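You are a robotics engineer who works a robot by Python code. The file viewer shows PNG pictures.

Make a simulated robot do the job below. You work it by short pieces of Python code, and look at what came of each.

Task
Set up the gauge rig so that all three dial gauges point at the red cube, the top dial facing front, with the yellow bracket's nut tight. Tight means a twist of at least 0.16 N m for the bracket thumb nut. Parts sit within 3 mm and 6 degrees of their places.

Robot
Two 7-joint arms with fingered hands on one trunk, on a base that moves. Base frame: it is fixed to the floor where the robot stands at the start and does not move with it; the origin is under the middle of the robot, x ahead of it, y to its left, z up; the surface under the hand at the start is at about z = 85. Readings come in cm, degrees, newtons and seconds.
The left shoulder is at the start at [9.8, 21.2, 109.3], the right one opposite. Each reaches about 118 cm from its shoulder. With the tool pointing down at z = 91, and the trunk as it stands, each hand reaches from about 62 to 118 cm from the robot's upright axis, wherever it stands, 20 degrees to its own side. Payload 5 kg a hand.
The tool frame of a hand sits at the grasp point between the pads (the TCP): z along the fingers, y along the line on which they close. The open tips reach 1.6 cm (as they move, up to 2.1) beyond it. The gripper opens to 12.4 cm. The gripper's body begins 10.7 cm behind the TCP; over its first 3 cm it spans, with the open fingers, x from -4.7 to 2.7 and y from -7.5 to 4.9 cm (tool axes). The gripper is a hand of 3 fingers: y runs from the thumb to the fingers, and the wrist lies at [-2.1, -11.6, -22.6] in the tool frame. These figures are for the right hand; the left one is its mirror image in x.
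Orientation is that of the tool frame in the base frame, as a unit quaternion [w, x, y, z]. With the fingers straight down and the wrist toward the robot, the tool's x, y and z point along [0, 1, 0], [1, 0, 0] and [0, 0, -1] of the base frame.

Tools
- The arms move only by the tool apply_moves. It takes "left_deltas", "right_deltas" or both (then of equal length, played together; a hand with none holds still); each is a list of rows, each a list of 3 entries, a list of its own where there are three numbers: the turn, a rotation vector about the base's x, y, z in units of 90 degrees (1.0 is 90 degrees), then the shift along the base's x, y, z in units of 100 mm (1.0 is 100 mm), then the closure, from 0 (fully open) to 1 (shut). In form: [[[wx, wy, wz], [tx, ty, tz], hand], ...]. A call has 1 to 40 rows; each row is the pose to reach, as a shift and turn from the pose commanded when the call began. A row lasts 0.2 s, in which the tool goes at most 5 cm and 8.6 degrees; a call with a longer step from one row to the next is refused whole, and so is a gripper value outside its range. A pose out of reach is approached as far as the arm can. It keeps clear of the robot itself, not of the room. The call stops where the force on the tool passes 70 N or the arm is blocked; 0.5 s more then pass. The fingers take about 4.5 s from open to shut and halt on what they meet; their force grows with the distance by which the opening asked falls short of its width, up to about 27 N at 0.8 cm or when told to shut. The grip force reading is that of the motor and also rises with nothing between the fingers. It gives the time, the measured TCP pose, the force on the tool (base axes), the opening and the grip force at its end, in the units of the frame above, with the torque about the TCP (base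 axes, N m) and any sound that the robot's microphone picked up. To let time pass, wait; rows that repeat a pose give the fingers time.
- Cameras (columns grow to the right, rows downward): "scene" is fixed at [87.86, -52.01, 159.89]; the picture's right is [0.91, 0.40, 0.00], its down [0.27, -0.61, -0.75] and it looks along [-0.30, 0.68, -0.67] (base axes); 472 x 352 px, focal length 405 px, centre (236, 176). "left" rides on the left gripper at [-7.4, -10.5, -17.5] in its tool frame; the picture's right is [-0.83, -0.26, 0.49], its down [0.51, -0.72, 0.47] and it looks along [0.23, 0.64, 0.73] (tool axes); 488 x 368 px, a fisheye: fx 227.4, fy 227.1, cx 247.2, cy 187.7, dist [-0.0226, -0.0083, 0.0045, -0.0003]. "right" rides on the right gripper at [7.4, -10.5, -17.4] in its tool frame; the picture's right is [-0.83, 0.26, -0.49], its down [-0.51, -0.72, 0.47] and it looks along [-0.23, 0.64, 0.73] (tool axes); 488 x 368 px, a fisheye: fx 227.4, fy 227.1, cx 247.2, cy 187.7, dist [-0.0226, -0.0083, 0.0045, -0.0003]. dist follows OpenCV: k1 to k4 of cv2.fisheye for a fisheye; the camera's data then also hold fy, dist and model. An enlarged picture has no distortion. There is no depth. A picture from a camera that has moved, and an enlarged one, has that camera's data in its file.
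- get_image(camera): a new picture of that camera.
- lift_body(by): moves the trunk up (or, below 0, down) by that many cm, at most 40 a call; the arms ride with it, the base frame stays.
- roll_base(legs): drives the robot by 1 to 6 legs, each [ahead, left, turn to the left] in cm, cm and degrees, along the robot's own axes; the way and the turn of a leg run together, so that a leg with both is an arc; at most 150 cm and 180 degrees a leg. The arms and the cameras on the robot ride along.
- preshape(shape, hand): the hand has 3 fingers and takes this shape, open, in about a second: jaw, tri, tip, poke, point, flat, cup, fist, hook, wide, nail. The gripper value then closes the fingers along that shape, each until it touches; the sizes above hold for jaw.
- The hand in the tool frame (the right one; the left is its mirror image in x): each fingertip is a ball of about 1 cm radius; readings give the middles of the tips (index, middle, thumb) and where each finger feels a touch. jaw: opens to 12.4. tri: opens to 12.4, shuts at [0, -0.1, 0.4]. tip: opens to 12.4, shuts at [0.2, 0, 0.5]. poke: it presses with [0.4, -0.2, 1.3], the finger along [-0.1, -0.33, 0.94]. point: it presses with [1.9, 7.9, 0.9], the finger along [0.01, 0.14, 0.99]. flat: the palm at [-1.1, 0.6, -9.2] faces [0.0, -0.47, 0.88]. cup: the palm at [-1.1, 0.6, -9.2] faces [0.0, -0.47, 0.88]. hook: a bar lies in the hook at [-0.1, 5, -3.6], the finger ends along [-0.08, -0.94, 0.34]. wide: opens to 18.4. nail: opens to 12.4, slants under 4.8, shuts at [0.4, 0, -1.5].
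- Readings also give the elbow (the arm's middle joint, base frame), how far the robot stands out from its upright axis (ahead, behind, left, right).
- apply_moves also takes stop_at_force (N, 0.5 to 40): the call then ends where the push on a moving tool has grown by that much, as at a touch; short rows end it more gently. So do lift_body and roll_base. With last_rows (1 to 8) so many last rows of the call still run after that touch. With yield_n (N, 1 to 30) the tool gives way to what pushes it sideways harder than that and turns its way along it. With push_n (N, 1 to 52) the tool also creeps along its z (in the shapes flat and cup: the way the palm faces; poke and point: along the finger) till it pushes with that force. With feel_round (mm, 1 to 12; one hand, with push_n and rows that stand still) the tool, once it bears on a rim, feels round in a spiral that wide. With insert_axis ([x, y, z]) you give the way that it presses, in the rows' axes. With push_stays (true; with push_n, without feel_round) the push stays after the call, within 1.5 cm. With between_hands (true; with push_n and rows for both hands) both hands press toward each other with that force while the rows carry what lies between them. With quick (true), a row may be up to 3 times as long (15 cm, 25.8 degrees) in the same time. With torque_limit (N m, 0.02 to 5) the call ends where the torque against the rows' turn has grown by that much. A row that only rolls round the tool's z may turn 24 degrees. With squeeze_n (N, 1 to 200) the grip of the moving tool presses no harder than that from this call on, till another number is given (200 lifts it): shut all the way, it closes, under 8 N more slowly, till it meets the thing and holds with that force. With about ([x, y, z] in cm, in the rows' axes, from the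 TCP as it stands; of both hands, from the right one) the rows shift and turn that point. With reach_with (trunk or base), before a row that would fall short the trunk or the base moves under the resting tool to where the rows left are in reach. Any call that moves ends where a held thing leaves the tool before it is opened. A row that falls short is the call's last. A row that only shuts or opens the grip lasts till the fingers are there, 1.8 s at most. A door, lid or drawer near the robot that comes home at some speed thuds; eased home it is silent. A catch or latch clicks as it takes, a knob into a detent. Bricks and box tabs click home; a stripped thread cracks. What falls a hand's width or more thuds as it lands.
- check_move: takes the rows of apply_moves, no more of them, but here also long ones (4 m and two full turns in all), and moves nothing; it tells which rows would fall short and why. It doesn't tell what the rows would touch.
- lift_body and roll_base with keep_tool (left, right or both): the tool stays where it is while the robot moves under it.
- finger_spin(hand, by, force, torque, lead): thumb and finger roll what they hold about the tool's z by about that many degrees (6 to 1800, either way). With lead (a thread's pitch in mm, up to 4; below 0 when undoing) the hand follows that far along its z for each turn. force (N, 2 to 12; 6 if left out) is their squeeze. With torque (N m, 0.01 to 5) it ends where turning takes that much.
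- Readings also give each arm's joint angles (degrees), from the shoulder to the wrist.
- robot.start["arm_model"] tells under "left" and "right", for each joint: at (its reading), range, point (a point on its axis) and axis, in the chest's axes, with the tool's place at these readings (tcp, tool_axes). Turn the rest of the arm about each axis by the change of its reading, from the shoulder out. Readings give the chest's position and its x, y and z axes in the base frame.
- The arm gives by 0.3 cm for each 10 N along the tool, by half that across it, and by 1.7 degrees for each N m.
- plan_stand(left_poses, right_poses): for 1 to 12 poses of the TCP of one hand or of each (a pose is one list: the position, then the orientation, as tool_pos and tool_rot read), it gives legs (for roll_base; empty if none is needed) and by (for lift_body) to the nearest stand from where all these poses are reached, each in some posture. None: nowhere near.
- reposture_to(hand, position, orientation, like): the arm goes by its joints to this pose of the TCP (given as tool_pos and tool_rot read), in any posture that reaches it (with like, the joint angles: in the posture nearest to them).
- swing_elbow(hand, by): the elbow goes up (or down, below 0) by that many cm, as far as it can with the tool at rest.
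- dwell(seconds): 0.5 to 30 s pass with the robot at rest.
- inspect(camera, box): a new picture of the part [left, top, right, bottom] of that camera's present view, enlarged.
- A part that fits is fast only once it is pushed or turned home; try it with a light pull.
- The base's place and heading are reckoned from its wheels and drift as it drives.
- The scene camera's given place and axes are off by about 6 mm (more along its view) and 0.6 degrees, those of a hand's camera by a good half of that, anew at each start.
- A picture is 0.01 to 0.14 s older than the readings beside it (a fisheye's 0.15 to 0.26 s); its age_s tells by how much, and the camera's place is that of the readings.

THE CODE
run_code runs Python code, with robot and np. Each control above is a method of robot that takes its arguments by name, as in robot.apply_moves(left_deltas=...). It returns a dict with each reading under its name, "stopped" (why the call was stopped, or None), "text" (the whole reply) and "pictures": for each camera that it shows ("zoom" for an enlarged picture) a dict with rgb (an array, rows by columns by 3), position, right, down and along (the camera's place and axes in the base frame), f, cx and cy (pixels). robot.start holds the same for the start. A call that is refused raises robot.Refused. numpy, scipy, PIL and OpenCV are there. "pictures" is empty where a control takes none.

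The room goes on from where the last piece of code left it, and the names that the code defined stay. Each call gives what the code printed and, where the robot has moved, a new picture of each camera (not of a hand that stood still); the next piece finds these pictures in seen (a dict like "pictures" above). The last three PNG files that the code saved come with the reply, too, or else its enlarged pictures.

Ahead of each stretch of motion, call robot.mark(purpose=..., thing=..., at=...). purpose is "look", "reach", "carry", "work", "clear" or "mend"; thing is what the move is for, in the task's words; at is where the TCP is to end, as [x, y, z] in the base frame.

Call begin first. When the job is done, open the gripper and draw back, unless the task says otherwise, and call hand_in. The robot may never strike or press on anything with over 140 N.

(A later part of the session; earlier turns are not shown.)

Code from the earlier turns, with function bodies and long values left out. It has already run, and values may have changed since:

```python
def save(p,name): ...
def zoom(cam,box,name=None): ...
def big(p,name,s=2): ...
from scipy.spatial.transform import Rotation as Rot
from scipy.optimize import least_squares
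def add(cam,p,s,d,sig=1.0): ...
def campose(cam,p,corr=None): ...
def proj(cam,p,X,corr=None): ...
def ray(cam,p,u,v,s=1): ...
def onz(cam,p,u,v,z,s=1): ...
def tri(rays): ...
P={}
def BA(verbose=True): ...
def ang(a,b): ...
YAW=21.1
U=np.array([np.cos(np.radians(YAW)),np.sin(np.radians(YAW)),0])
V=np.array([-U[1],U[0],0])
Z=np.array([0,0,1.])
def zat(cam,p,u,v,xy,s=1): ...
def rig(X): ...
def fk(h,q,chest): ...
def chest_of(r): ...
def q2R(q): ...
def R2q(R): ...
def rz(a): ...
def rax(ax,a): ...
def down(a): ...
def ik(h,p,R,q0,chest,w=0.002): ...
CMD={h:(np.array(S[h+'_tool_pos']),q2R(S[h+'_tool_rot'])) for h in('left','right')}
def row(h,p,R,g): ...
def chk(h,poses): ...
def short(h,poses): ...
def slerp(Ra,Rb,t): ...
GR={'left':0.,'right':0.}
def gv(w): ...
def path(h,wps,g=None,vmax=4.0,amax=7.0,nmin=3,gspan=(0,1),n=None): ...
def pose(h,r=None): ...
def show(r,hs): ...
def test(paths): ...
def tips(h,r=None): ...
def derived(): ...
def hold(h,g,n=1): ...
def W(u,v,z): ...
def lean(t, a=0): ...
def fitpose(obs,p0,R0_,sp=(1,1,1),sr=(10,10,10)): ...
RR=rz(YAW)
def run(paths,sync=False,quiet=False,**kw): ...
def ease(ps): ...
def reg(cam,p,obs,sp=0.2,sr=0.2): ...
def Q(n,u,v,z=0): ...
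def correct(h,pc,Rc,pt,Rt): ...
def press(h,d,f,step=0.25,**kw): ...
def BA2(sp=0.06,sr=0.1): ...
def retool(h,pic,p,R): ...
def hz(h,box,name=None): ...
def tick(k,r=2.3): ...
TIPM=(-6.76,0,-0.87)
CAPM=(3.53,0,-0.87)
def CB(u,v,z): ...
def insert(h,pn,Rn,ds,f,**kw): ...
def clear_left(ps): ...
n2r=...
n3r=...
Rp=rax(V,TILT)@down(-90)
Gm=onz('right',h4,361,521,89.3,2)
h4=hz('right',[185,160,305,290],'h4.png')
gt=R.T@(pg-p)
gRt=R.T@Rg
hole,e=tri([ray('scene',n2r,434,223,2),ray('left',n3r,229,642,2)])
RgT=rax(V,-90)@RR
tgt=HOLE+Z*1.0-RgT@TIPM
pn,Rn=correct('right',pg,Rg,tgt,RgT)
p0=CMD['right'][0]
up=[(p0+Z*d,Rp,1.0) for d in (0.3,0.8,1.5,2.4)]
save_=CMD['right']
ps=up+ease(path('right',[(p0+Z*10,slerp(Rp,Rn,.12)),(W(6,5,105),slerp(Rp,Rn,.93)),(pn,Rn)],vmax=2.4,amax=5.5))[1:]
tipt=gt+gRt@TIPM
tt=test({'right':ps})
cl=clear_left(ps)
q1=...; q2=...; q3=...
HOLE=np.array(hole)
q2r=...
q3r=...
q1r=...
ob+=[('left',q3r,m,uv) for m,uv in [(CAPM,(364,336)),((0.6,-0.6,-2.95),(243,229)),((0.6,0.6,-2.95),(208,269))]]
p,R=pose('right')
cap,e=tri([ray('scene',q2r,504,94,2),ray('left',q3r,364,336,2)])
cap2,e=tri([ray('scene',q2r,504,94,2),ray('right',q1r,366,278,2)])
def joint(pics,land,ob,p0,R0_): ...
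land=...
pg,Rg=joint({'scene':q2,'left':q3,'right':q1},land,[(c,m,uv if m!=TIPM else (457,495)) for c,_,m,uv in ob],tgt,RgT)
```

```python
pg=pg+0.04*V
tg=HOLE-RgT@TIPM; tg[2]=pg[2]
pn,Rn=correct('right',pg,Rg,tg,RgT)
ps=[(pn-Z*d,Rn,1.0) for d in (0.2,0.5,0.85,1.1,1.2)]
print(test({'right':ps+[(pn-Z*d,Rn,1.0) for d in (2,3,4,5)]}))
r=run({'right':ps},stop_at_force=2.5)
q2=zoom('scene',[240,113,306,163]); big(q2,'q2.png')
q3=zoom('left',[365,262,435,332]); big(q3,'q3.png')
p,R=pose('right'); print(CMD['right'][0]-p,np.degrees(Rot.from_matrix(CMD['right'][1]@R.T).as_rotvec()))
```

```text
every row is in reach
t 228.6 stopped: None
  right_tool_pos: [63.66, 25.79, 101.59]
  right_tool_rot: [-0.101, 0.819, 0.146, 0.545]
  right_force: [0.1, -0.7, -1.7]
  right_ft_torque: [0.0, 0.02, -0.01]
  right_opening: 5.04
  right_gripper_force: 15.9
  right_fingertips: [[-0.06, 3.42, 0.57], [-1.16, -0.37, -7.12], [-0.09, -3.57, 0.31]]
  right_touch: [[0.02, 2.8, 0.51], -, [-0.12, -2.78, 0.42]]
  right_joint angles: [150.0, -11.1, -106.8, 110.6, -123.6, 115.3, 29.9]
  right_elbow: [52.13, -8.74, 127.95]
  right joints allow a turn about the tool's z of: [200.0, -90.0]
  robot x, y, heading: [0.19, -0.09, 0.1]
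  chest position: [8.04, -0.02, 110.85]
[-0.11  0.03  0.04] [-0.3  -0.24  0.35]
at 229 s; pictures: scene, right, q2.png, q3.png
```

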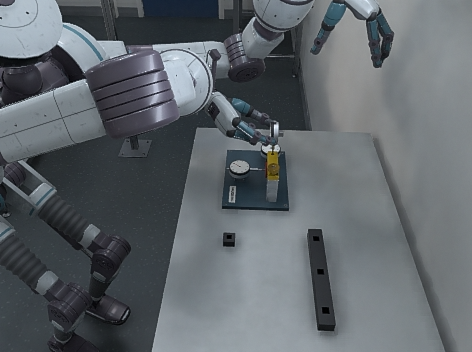

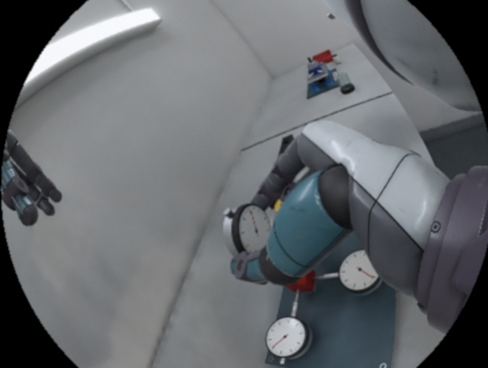

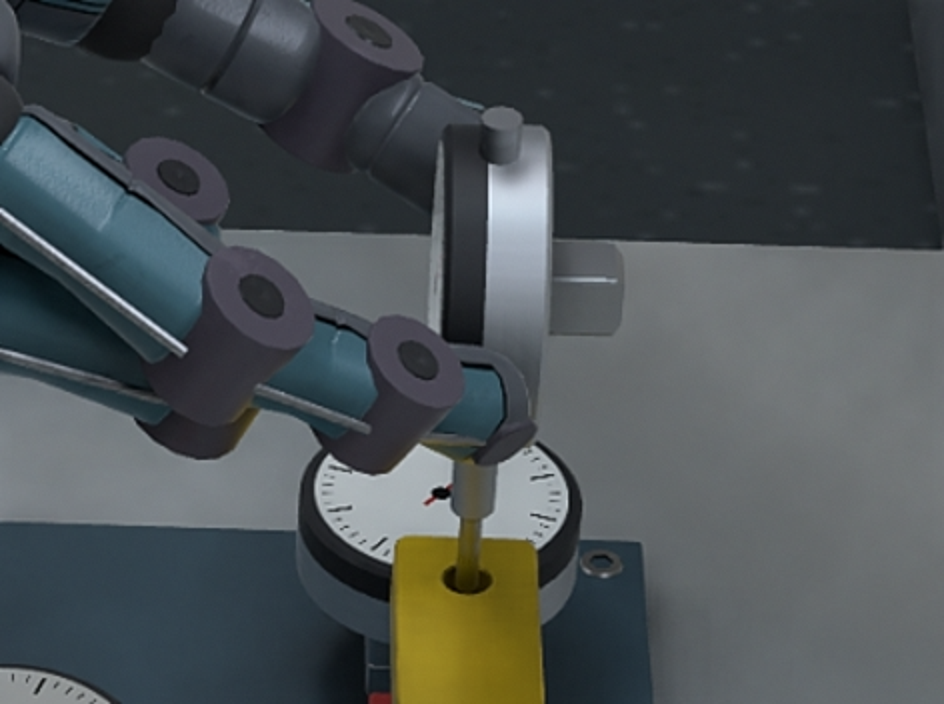

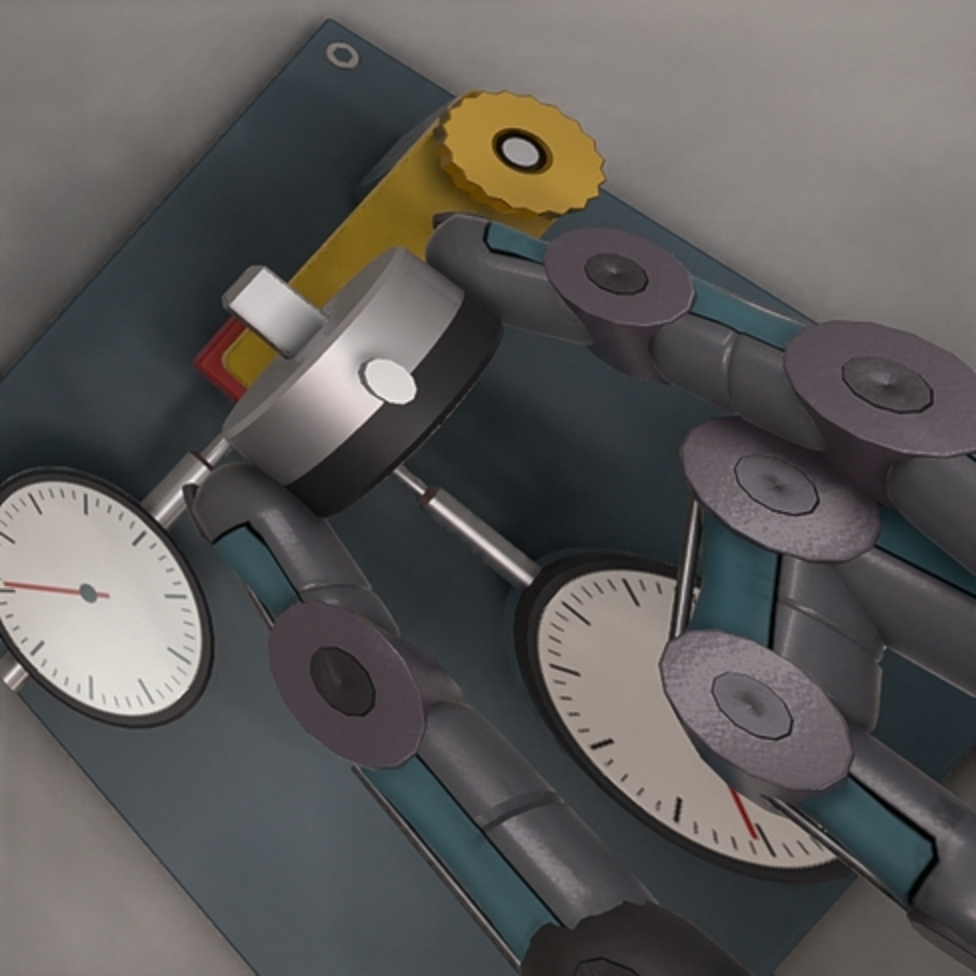

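```python
pn,Rn=CMD['right']
r=insert('right',pn,Rn,[0.4,0.8,1.15,1.4,1.6,1.8,2.1,2.45,2.8,3.1,3.35,3.55,3.7,3.85],4.5)
q2=zoom('scene',[240,128,306,178]); big(q2,'q2.png')
q3=zoom('left',[365,262,435,332]); big(q3,'q3.png')
q1=hz('right',[170,160,330,320],'q1.png')
```

```text
t 231.8 stopped: None
  right_tool_pos: [63.65, 25.88, 98.04]
  right_tool_rot: [-0.101, 0.819, 0.145, 0.546]
  right_force: [0.3, -0.6, 1.7]
  right_ft_torque: [-0.02, 0.03, -0.02]
  right_opening: 5.04
  right_gripper_force: 16.1
  right_fingertips: [[-0.06, 3.42, 0.57], [-1.16, -0.37, -7.12], [-0.01, -3.59, 0.45]]
  right_touch: [[0.11, 2.86, 0.47], -, [-0.02, -2.79, 0.43]]
  right_joint angles: [147.3, -12.5, -109.7, 110.3, -125.3, 115.0, 32.5]
  right_elbow: [52.76, -7.71, 125.63]
  right joints allow a turn about the tool's z of: [210.0, -70.0]
  robot x, y, heading: [0.19, -0.09, 0.1]
  chest position: [8.02, -0.03, 110.85]
at 232 s; pictures: scene, right, q2.png, q3.png, q1.png
```

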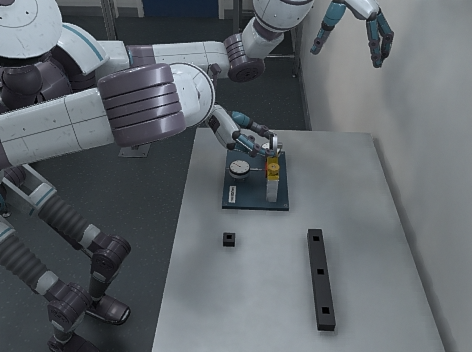

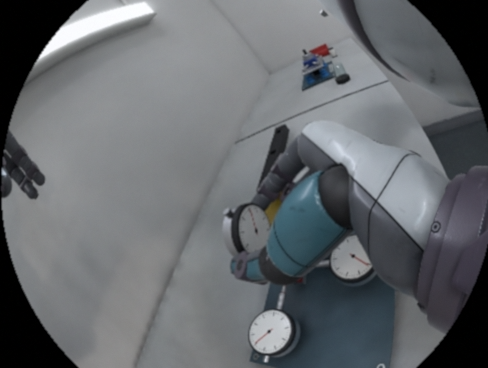

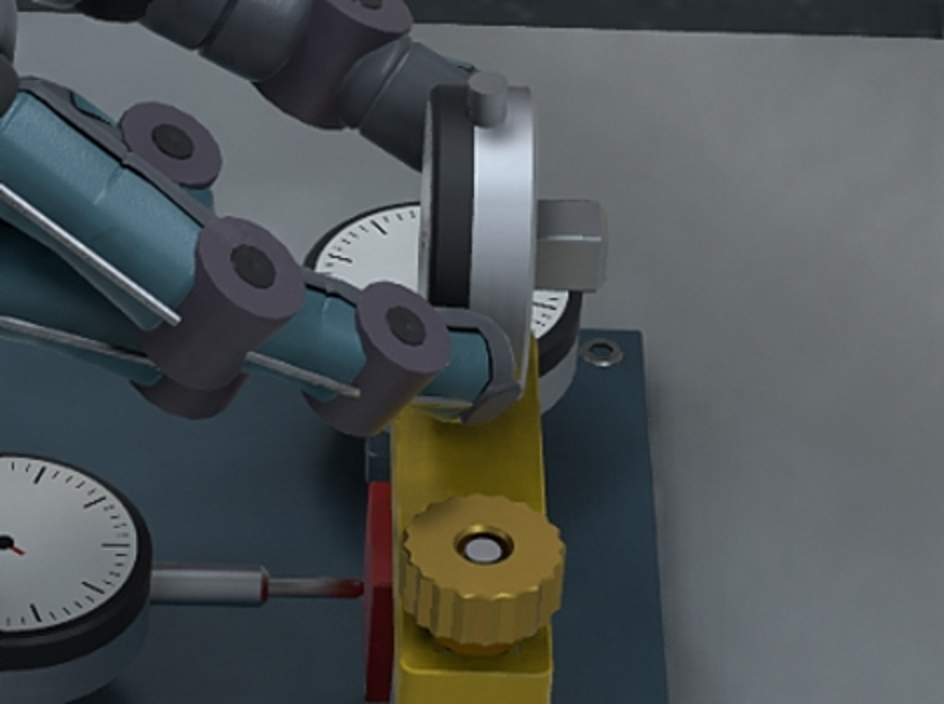

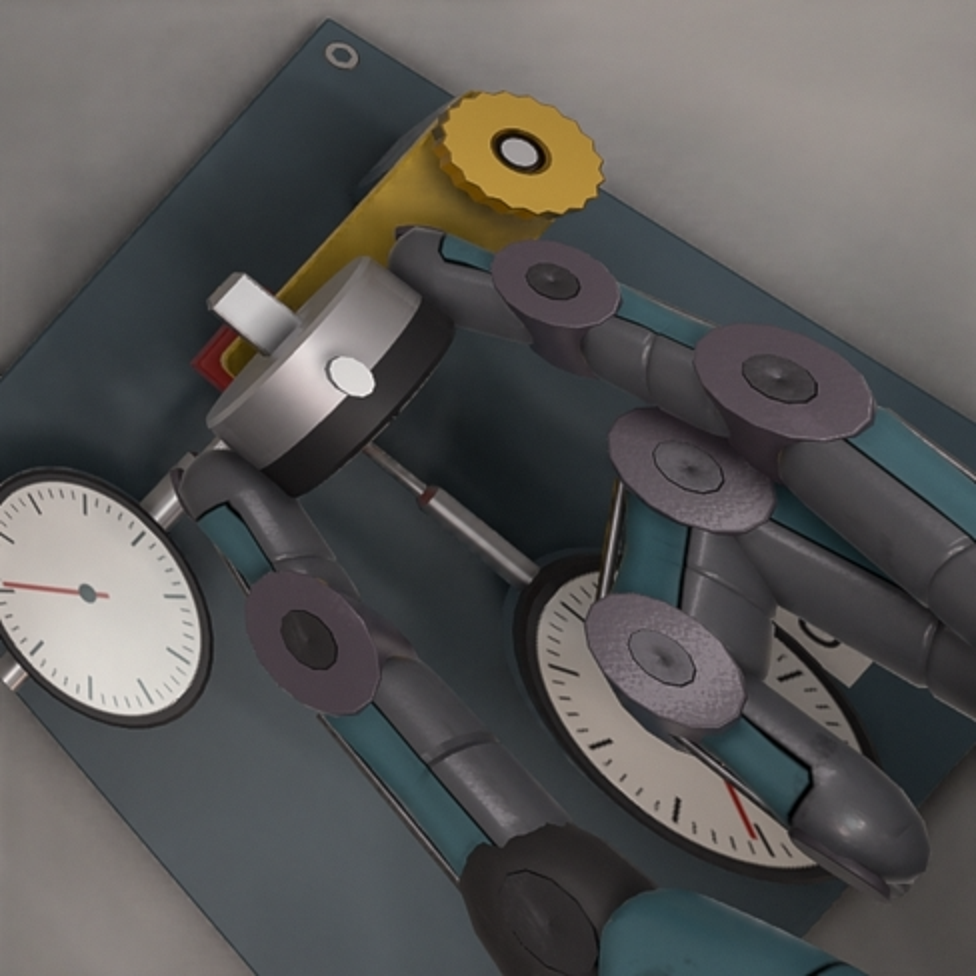

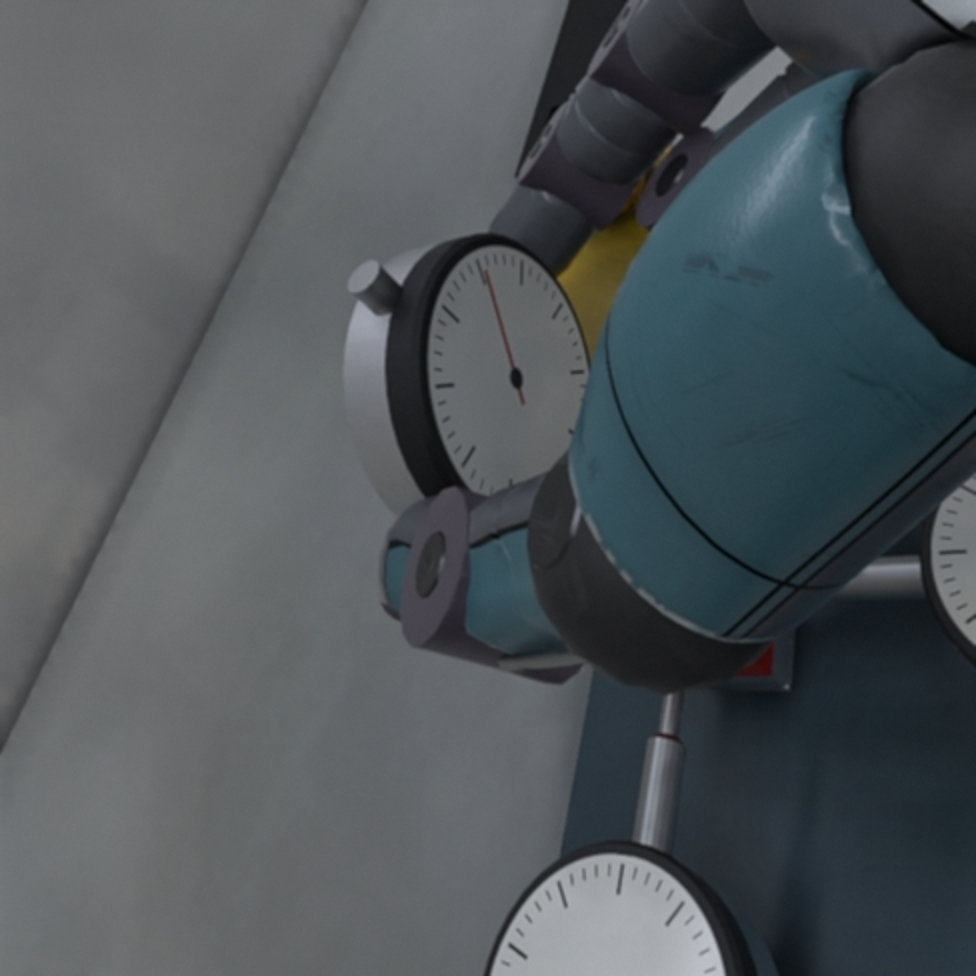

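```python
q3r=reg('left',q3,[(P['stud'],(519,151)),(P['sNB'],(341,55)),(P['sockL']+Z*1.8,(88,593)),(CB(1,1,1),(192,362))],sp=0.12,sr=0.15)
for a_,b_,z_ in (((421,290),(261,472),98.1),((369,256),(208,425),98.1),((243,271),(210,308),98.5)):
    d=onz('left',q3r,*b_,z_,2)-onz('left',q3r,*a_,z_,2); print(np.degrees(np.arctan2(d[1],d[0]))-90-YAW,np.linalg.norm(d))
cap,e=tri([ray('scene',q2,487,84,2),ray('left',q3r,351,376,2)]); print(rig(cap)-rig(HOLE),e)
ob=[('right',q1,m,uv) for m,uv in [((0,0,0),(516,378)),(tick(0),(443,305)),(tick(-1),(477,260)),(tick(-2),(522,261)),(tick(-3),(562,305)),(tick(-4),(583,372)),(tick(1),(436,386)),(tick(2),(463,466)),(CAPM,(364,277))]]
p,R=pose('right'); pg,Rg=fitpose(ob,p+R@gt,RgT,sp=(.3,.3,.3),sr=(3,3,3))
```

```text
reg [ 0.07  0.02 -0.1  -0.   -0.05 -0.07] rms px 1.38
0.41705160637472005 5.595623478883076
-1.1188775155467496 5.5258073594539585
0.2236262020302533 1.2040536819882552
[-0.03  0.03  6.31] [0.01, 0.01]
fit d [-0.02  0.01  0.04 -0.25  0.06 -0.47] rms px 1.8
at 232 s; pictures: none, as the robot has not moved
```

```python
p0,R0c=CMD['right']
end=W(-16,0,110)
robot.mark(purpose='clear',thing='top dial gauge',at=list(end))
p1=p0+Z*0.2
r=run({'right':[(p1,R0c,1.0),(p1,R0c,gv(6.9))]})
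q2=zoom('scene',[240,128,306,178]); big(q2,'q2.png')
q3=zoom('left',[365,262,435,332]); big(q3,'q3.png')
```

```text
t 233.3 stopped: None
  right_tool_pos: [63.61, 25.62, 98.11]
  right_tool_rot: [-0.103, 0.82, 0.145, 0.545]
  right_force: [-0.7, 0.0, 1.1]
  right_ft_torque: [-0.02, -0.01, 0.02]
  right_opening: 6.82
  right_gripper_force: 0.1
  right_fingertips: [[0.01, 4.45, 0.51], [-1.24, -0.47, -5.94], [0.11, -4.57, 0.42]]
  right_joint angles: [147.4, -12.4, -109.6, 110.3, -125.3, 115.0, 32.4]
  right_elbow: [52.65, -7.84, 125.74]
  right joints allow a turn about the tool's z of: [210.0, -70.0]
  robot x, y, heading: [0.19, -0.09, 0.1]
  chest position: [8.03, -0.02, 110.85]
at 233 s; pictures: scene, right, q2.png, q3.png
```

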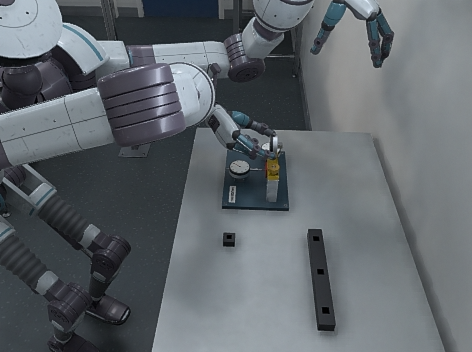

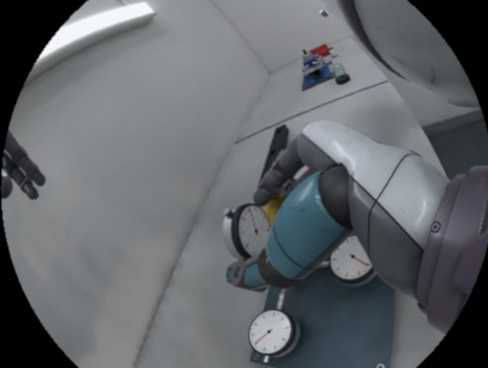

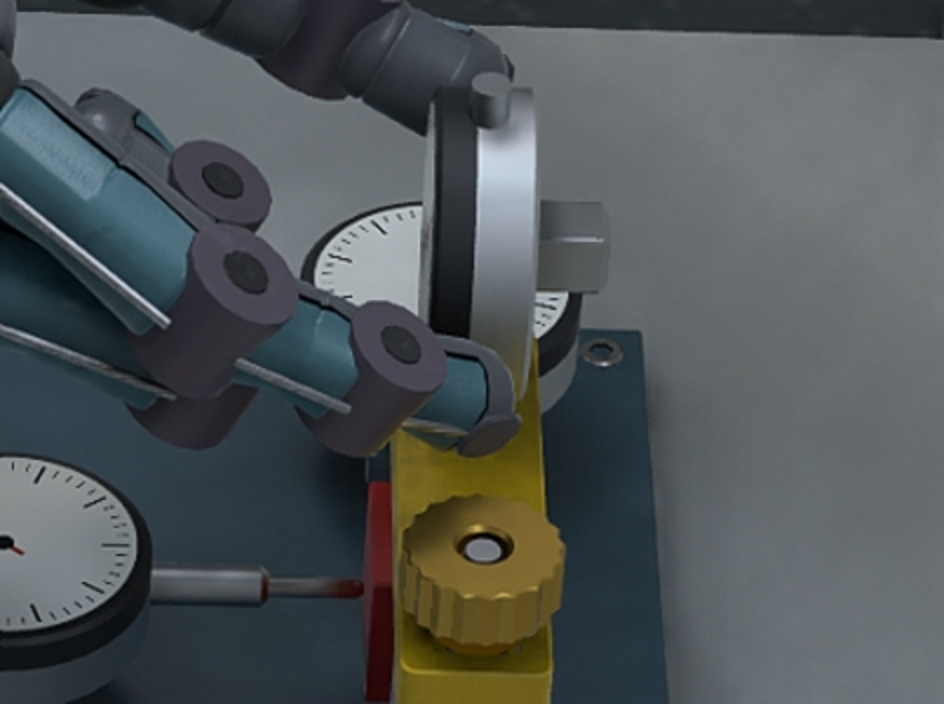

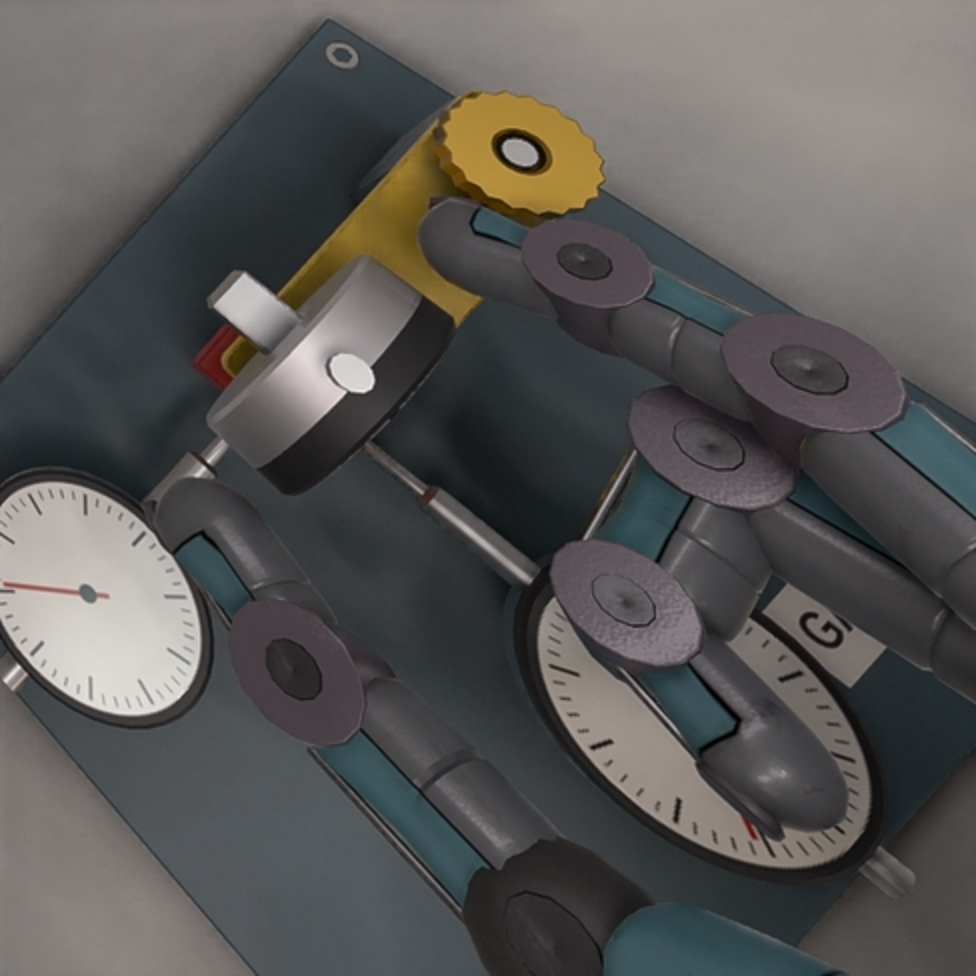

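```python
p0,R0c=CMD['right']
end=W(-16,-8,106); Re=rax(V,-15)@down(-25)
robot.mark(purpose='clear',thing='top dial gauge',at=list(end))
back=-R0c[:,2]
up=[(p0+back*d,R0c,GR['right']) for d in (0.6,1.7,3.2,5)]
save_=CMD['right']; CMD['right']=(up[-1][0],R0c)
ps=up+path('right',[(p0+back*11,slerp(R0c,Re,.2)),(end,Re)],g=0,vmax=3,amax=7)[1:]
CMD['right']=save_
tt=test({'right':ps}); cl=clear_left(ps); print(len(ps),tt,cl,[rig(x[0]).round(1).tolist() for x in ps])
if 'every' in tt and min(cl)>8:
    r=run({'right':ps})
    q2=zoom('scene',[215,125,315,215]); big(q2,'q2.png')
    q3=zoom('left',[365,262,435,332]); big(q3,'q3.png')
```

```text
17 every row is in reach [np.float64(24.4), np.float64(34.7), np.float64(28.4)] [[-1.4, 7.3, 98.2], [-2.4, 7.3, 98.6], [-3.8, 7.3, 99.2], [-5.4, 7.3, 99.9], [-7.8, 6.6, 100.9], [-9.8, 4.8, 102.0], [-11.1, 3.2, 102.7], [-11.6, 2.3, 103.0], [-12.2, 1.3, 103.4], [-12.7, 0.2, 103.7], [-13.3, -0.9, 104.1], [-13.8, -2.2, 104.5], [-14.4, -3.5, 104.8], [-14.9, -4.9, 105.2], [-15.5, -6.4, 105.6], [-15.8, -7.5, 105.9], [-16.0, -8.0, 106.0]]
t 237.2 stopped: None
  right_tool_pos: [54.94, 6.25, 106.2]
  right_tool_rot: [0.046, 0.728, 0.674, 0.12]
  right_force: [-0.6, 0.7, 0.5]
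  right_ft_torque: [-0.01, 0.02, -0.01]
  right_opening: 12.16
  right_gripper_force: 0.2
  right_fingertips: [[0.04, 6.86, 0.44], [-1.18, -0.47, -5.8], [0.03, -7.15, 0.22]]
  right_joint angles: [156.7, 26.9, -92.6, 137.2, -110.7, 93.7, -62.9]
  right_elbow: [47.5, -39.72, 132.45]
  right joints allow a turn about the tool's z of: [270.0, -80.0]
  robot x, y, heading: [0.19, -0.09, 0.1]
  chest position: [8.06, 0.03, 111.02]
at 237 s; pictures: scene, right, q2.png, q3.png
```

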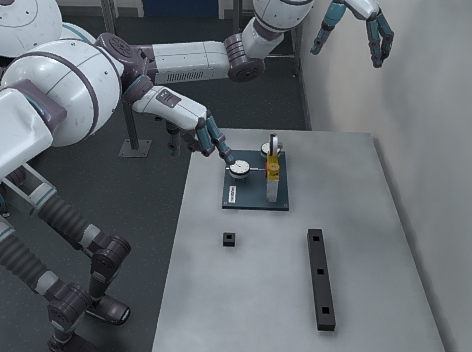

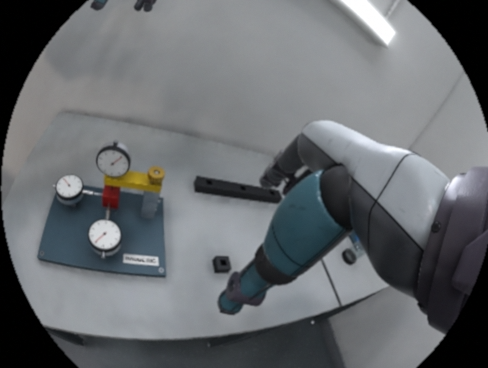

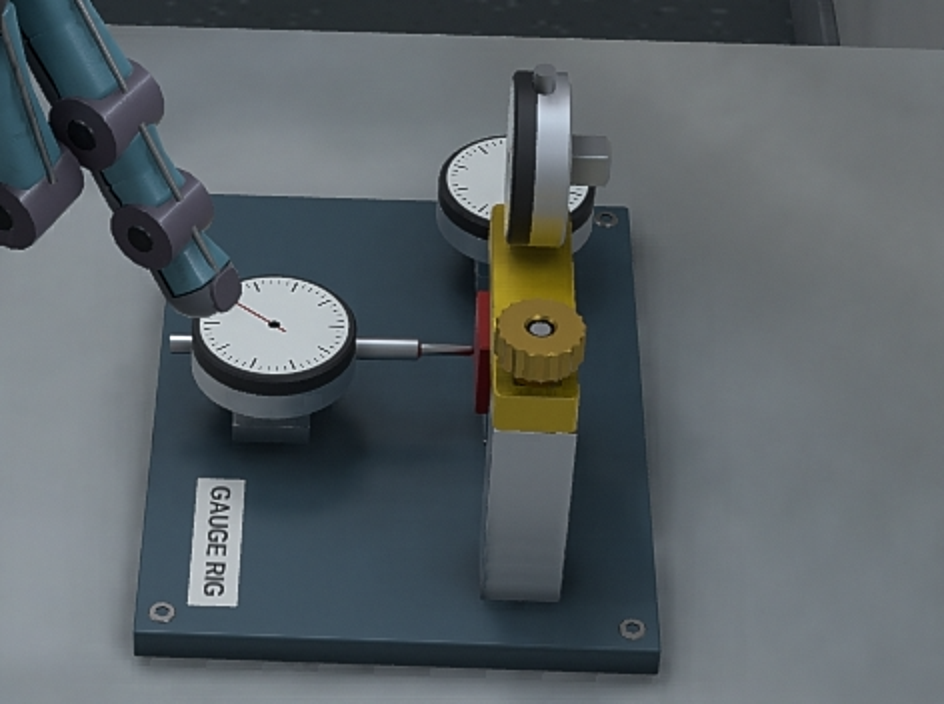

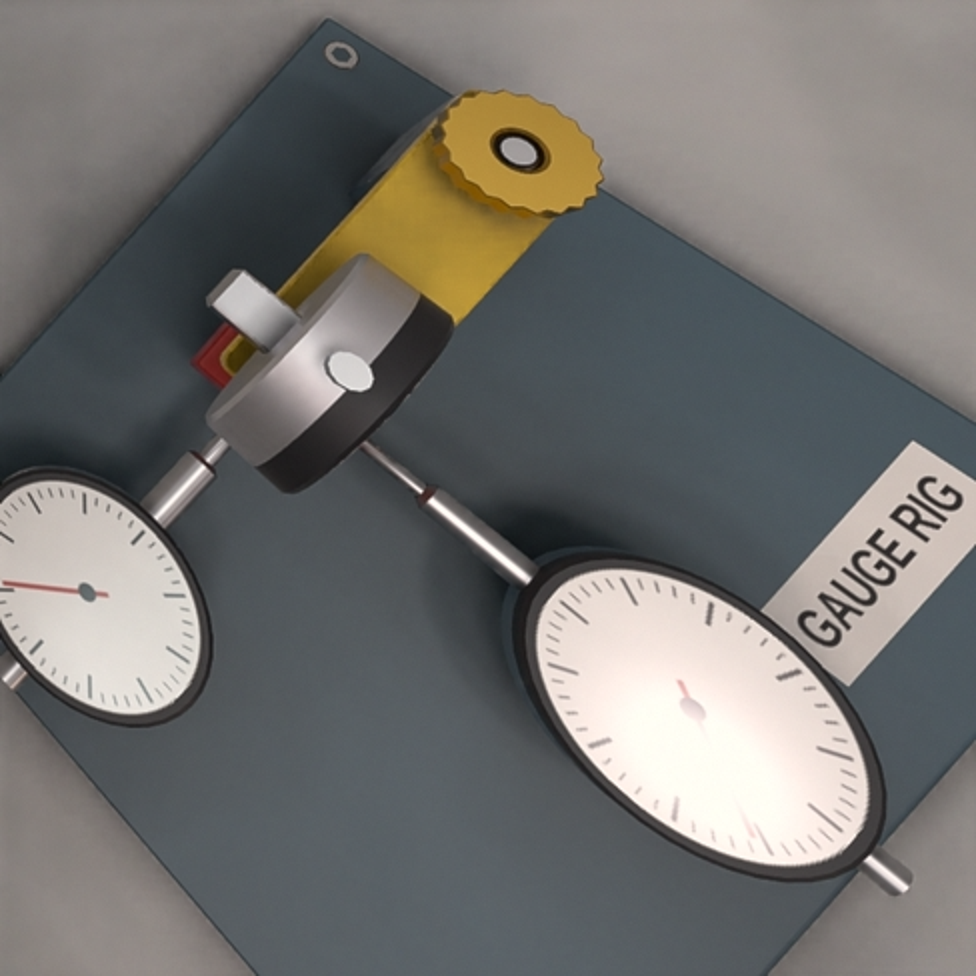

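```python
f9=hz('right',[62,138,170,246],'f9.png')
print({k:(proj('right',f9,X)*2).round() for k,X in dict(L=P['sockL']+Z*1.8,F=P['sockF']+Z*1.8,T=HOLE+Z*2.8-0.87*U,stud=P['stud']).items()})
```

```text
{'L': array([142., 443.]), 'F': array([485., 764.]), 'T': array([564., 310.]), 'stud': array([890., 370.])}
at 237 s; pictures: f9.png
```

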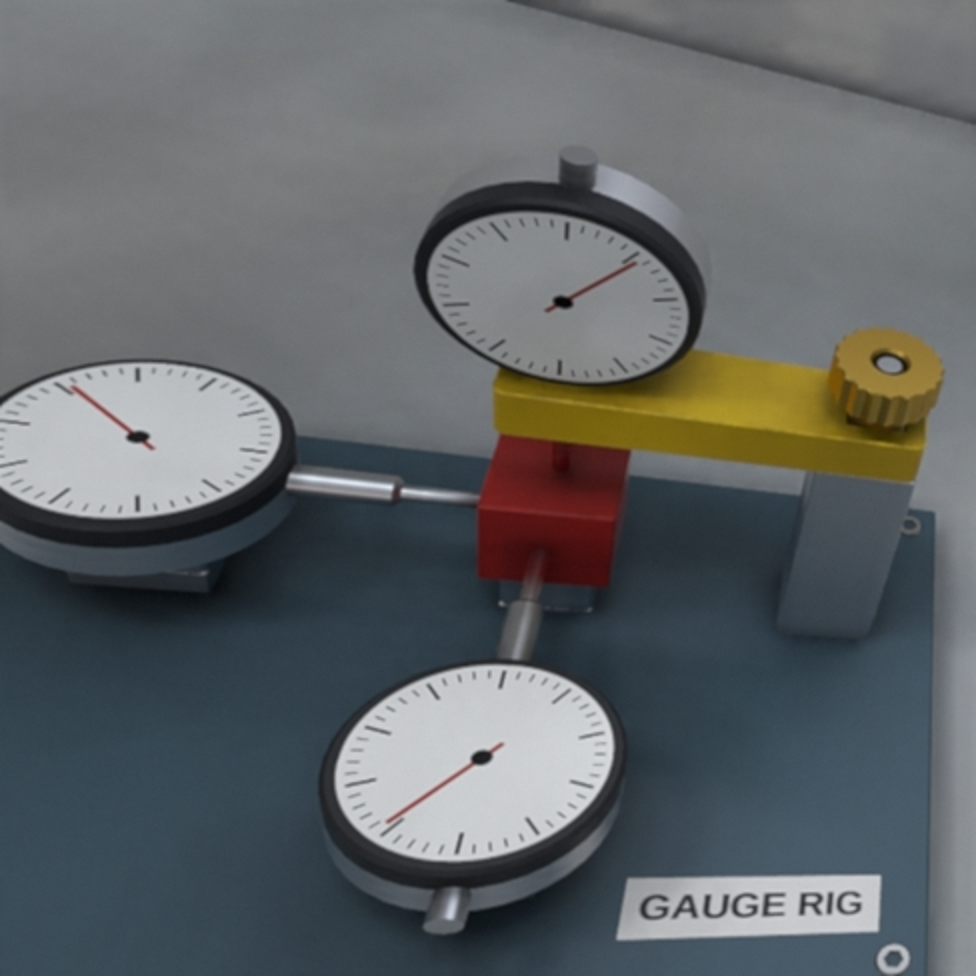

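Request:
hand_in()

```text
Handed in.
```

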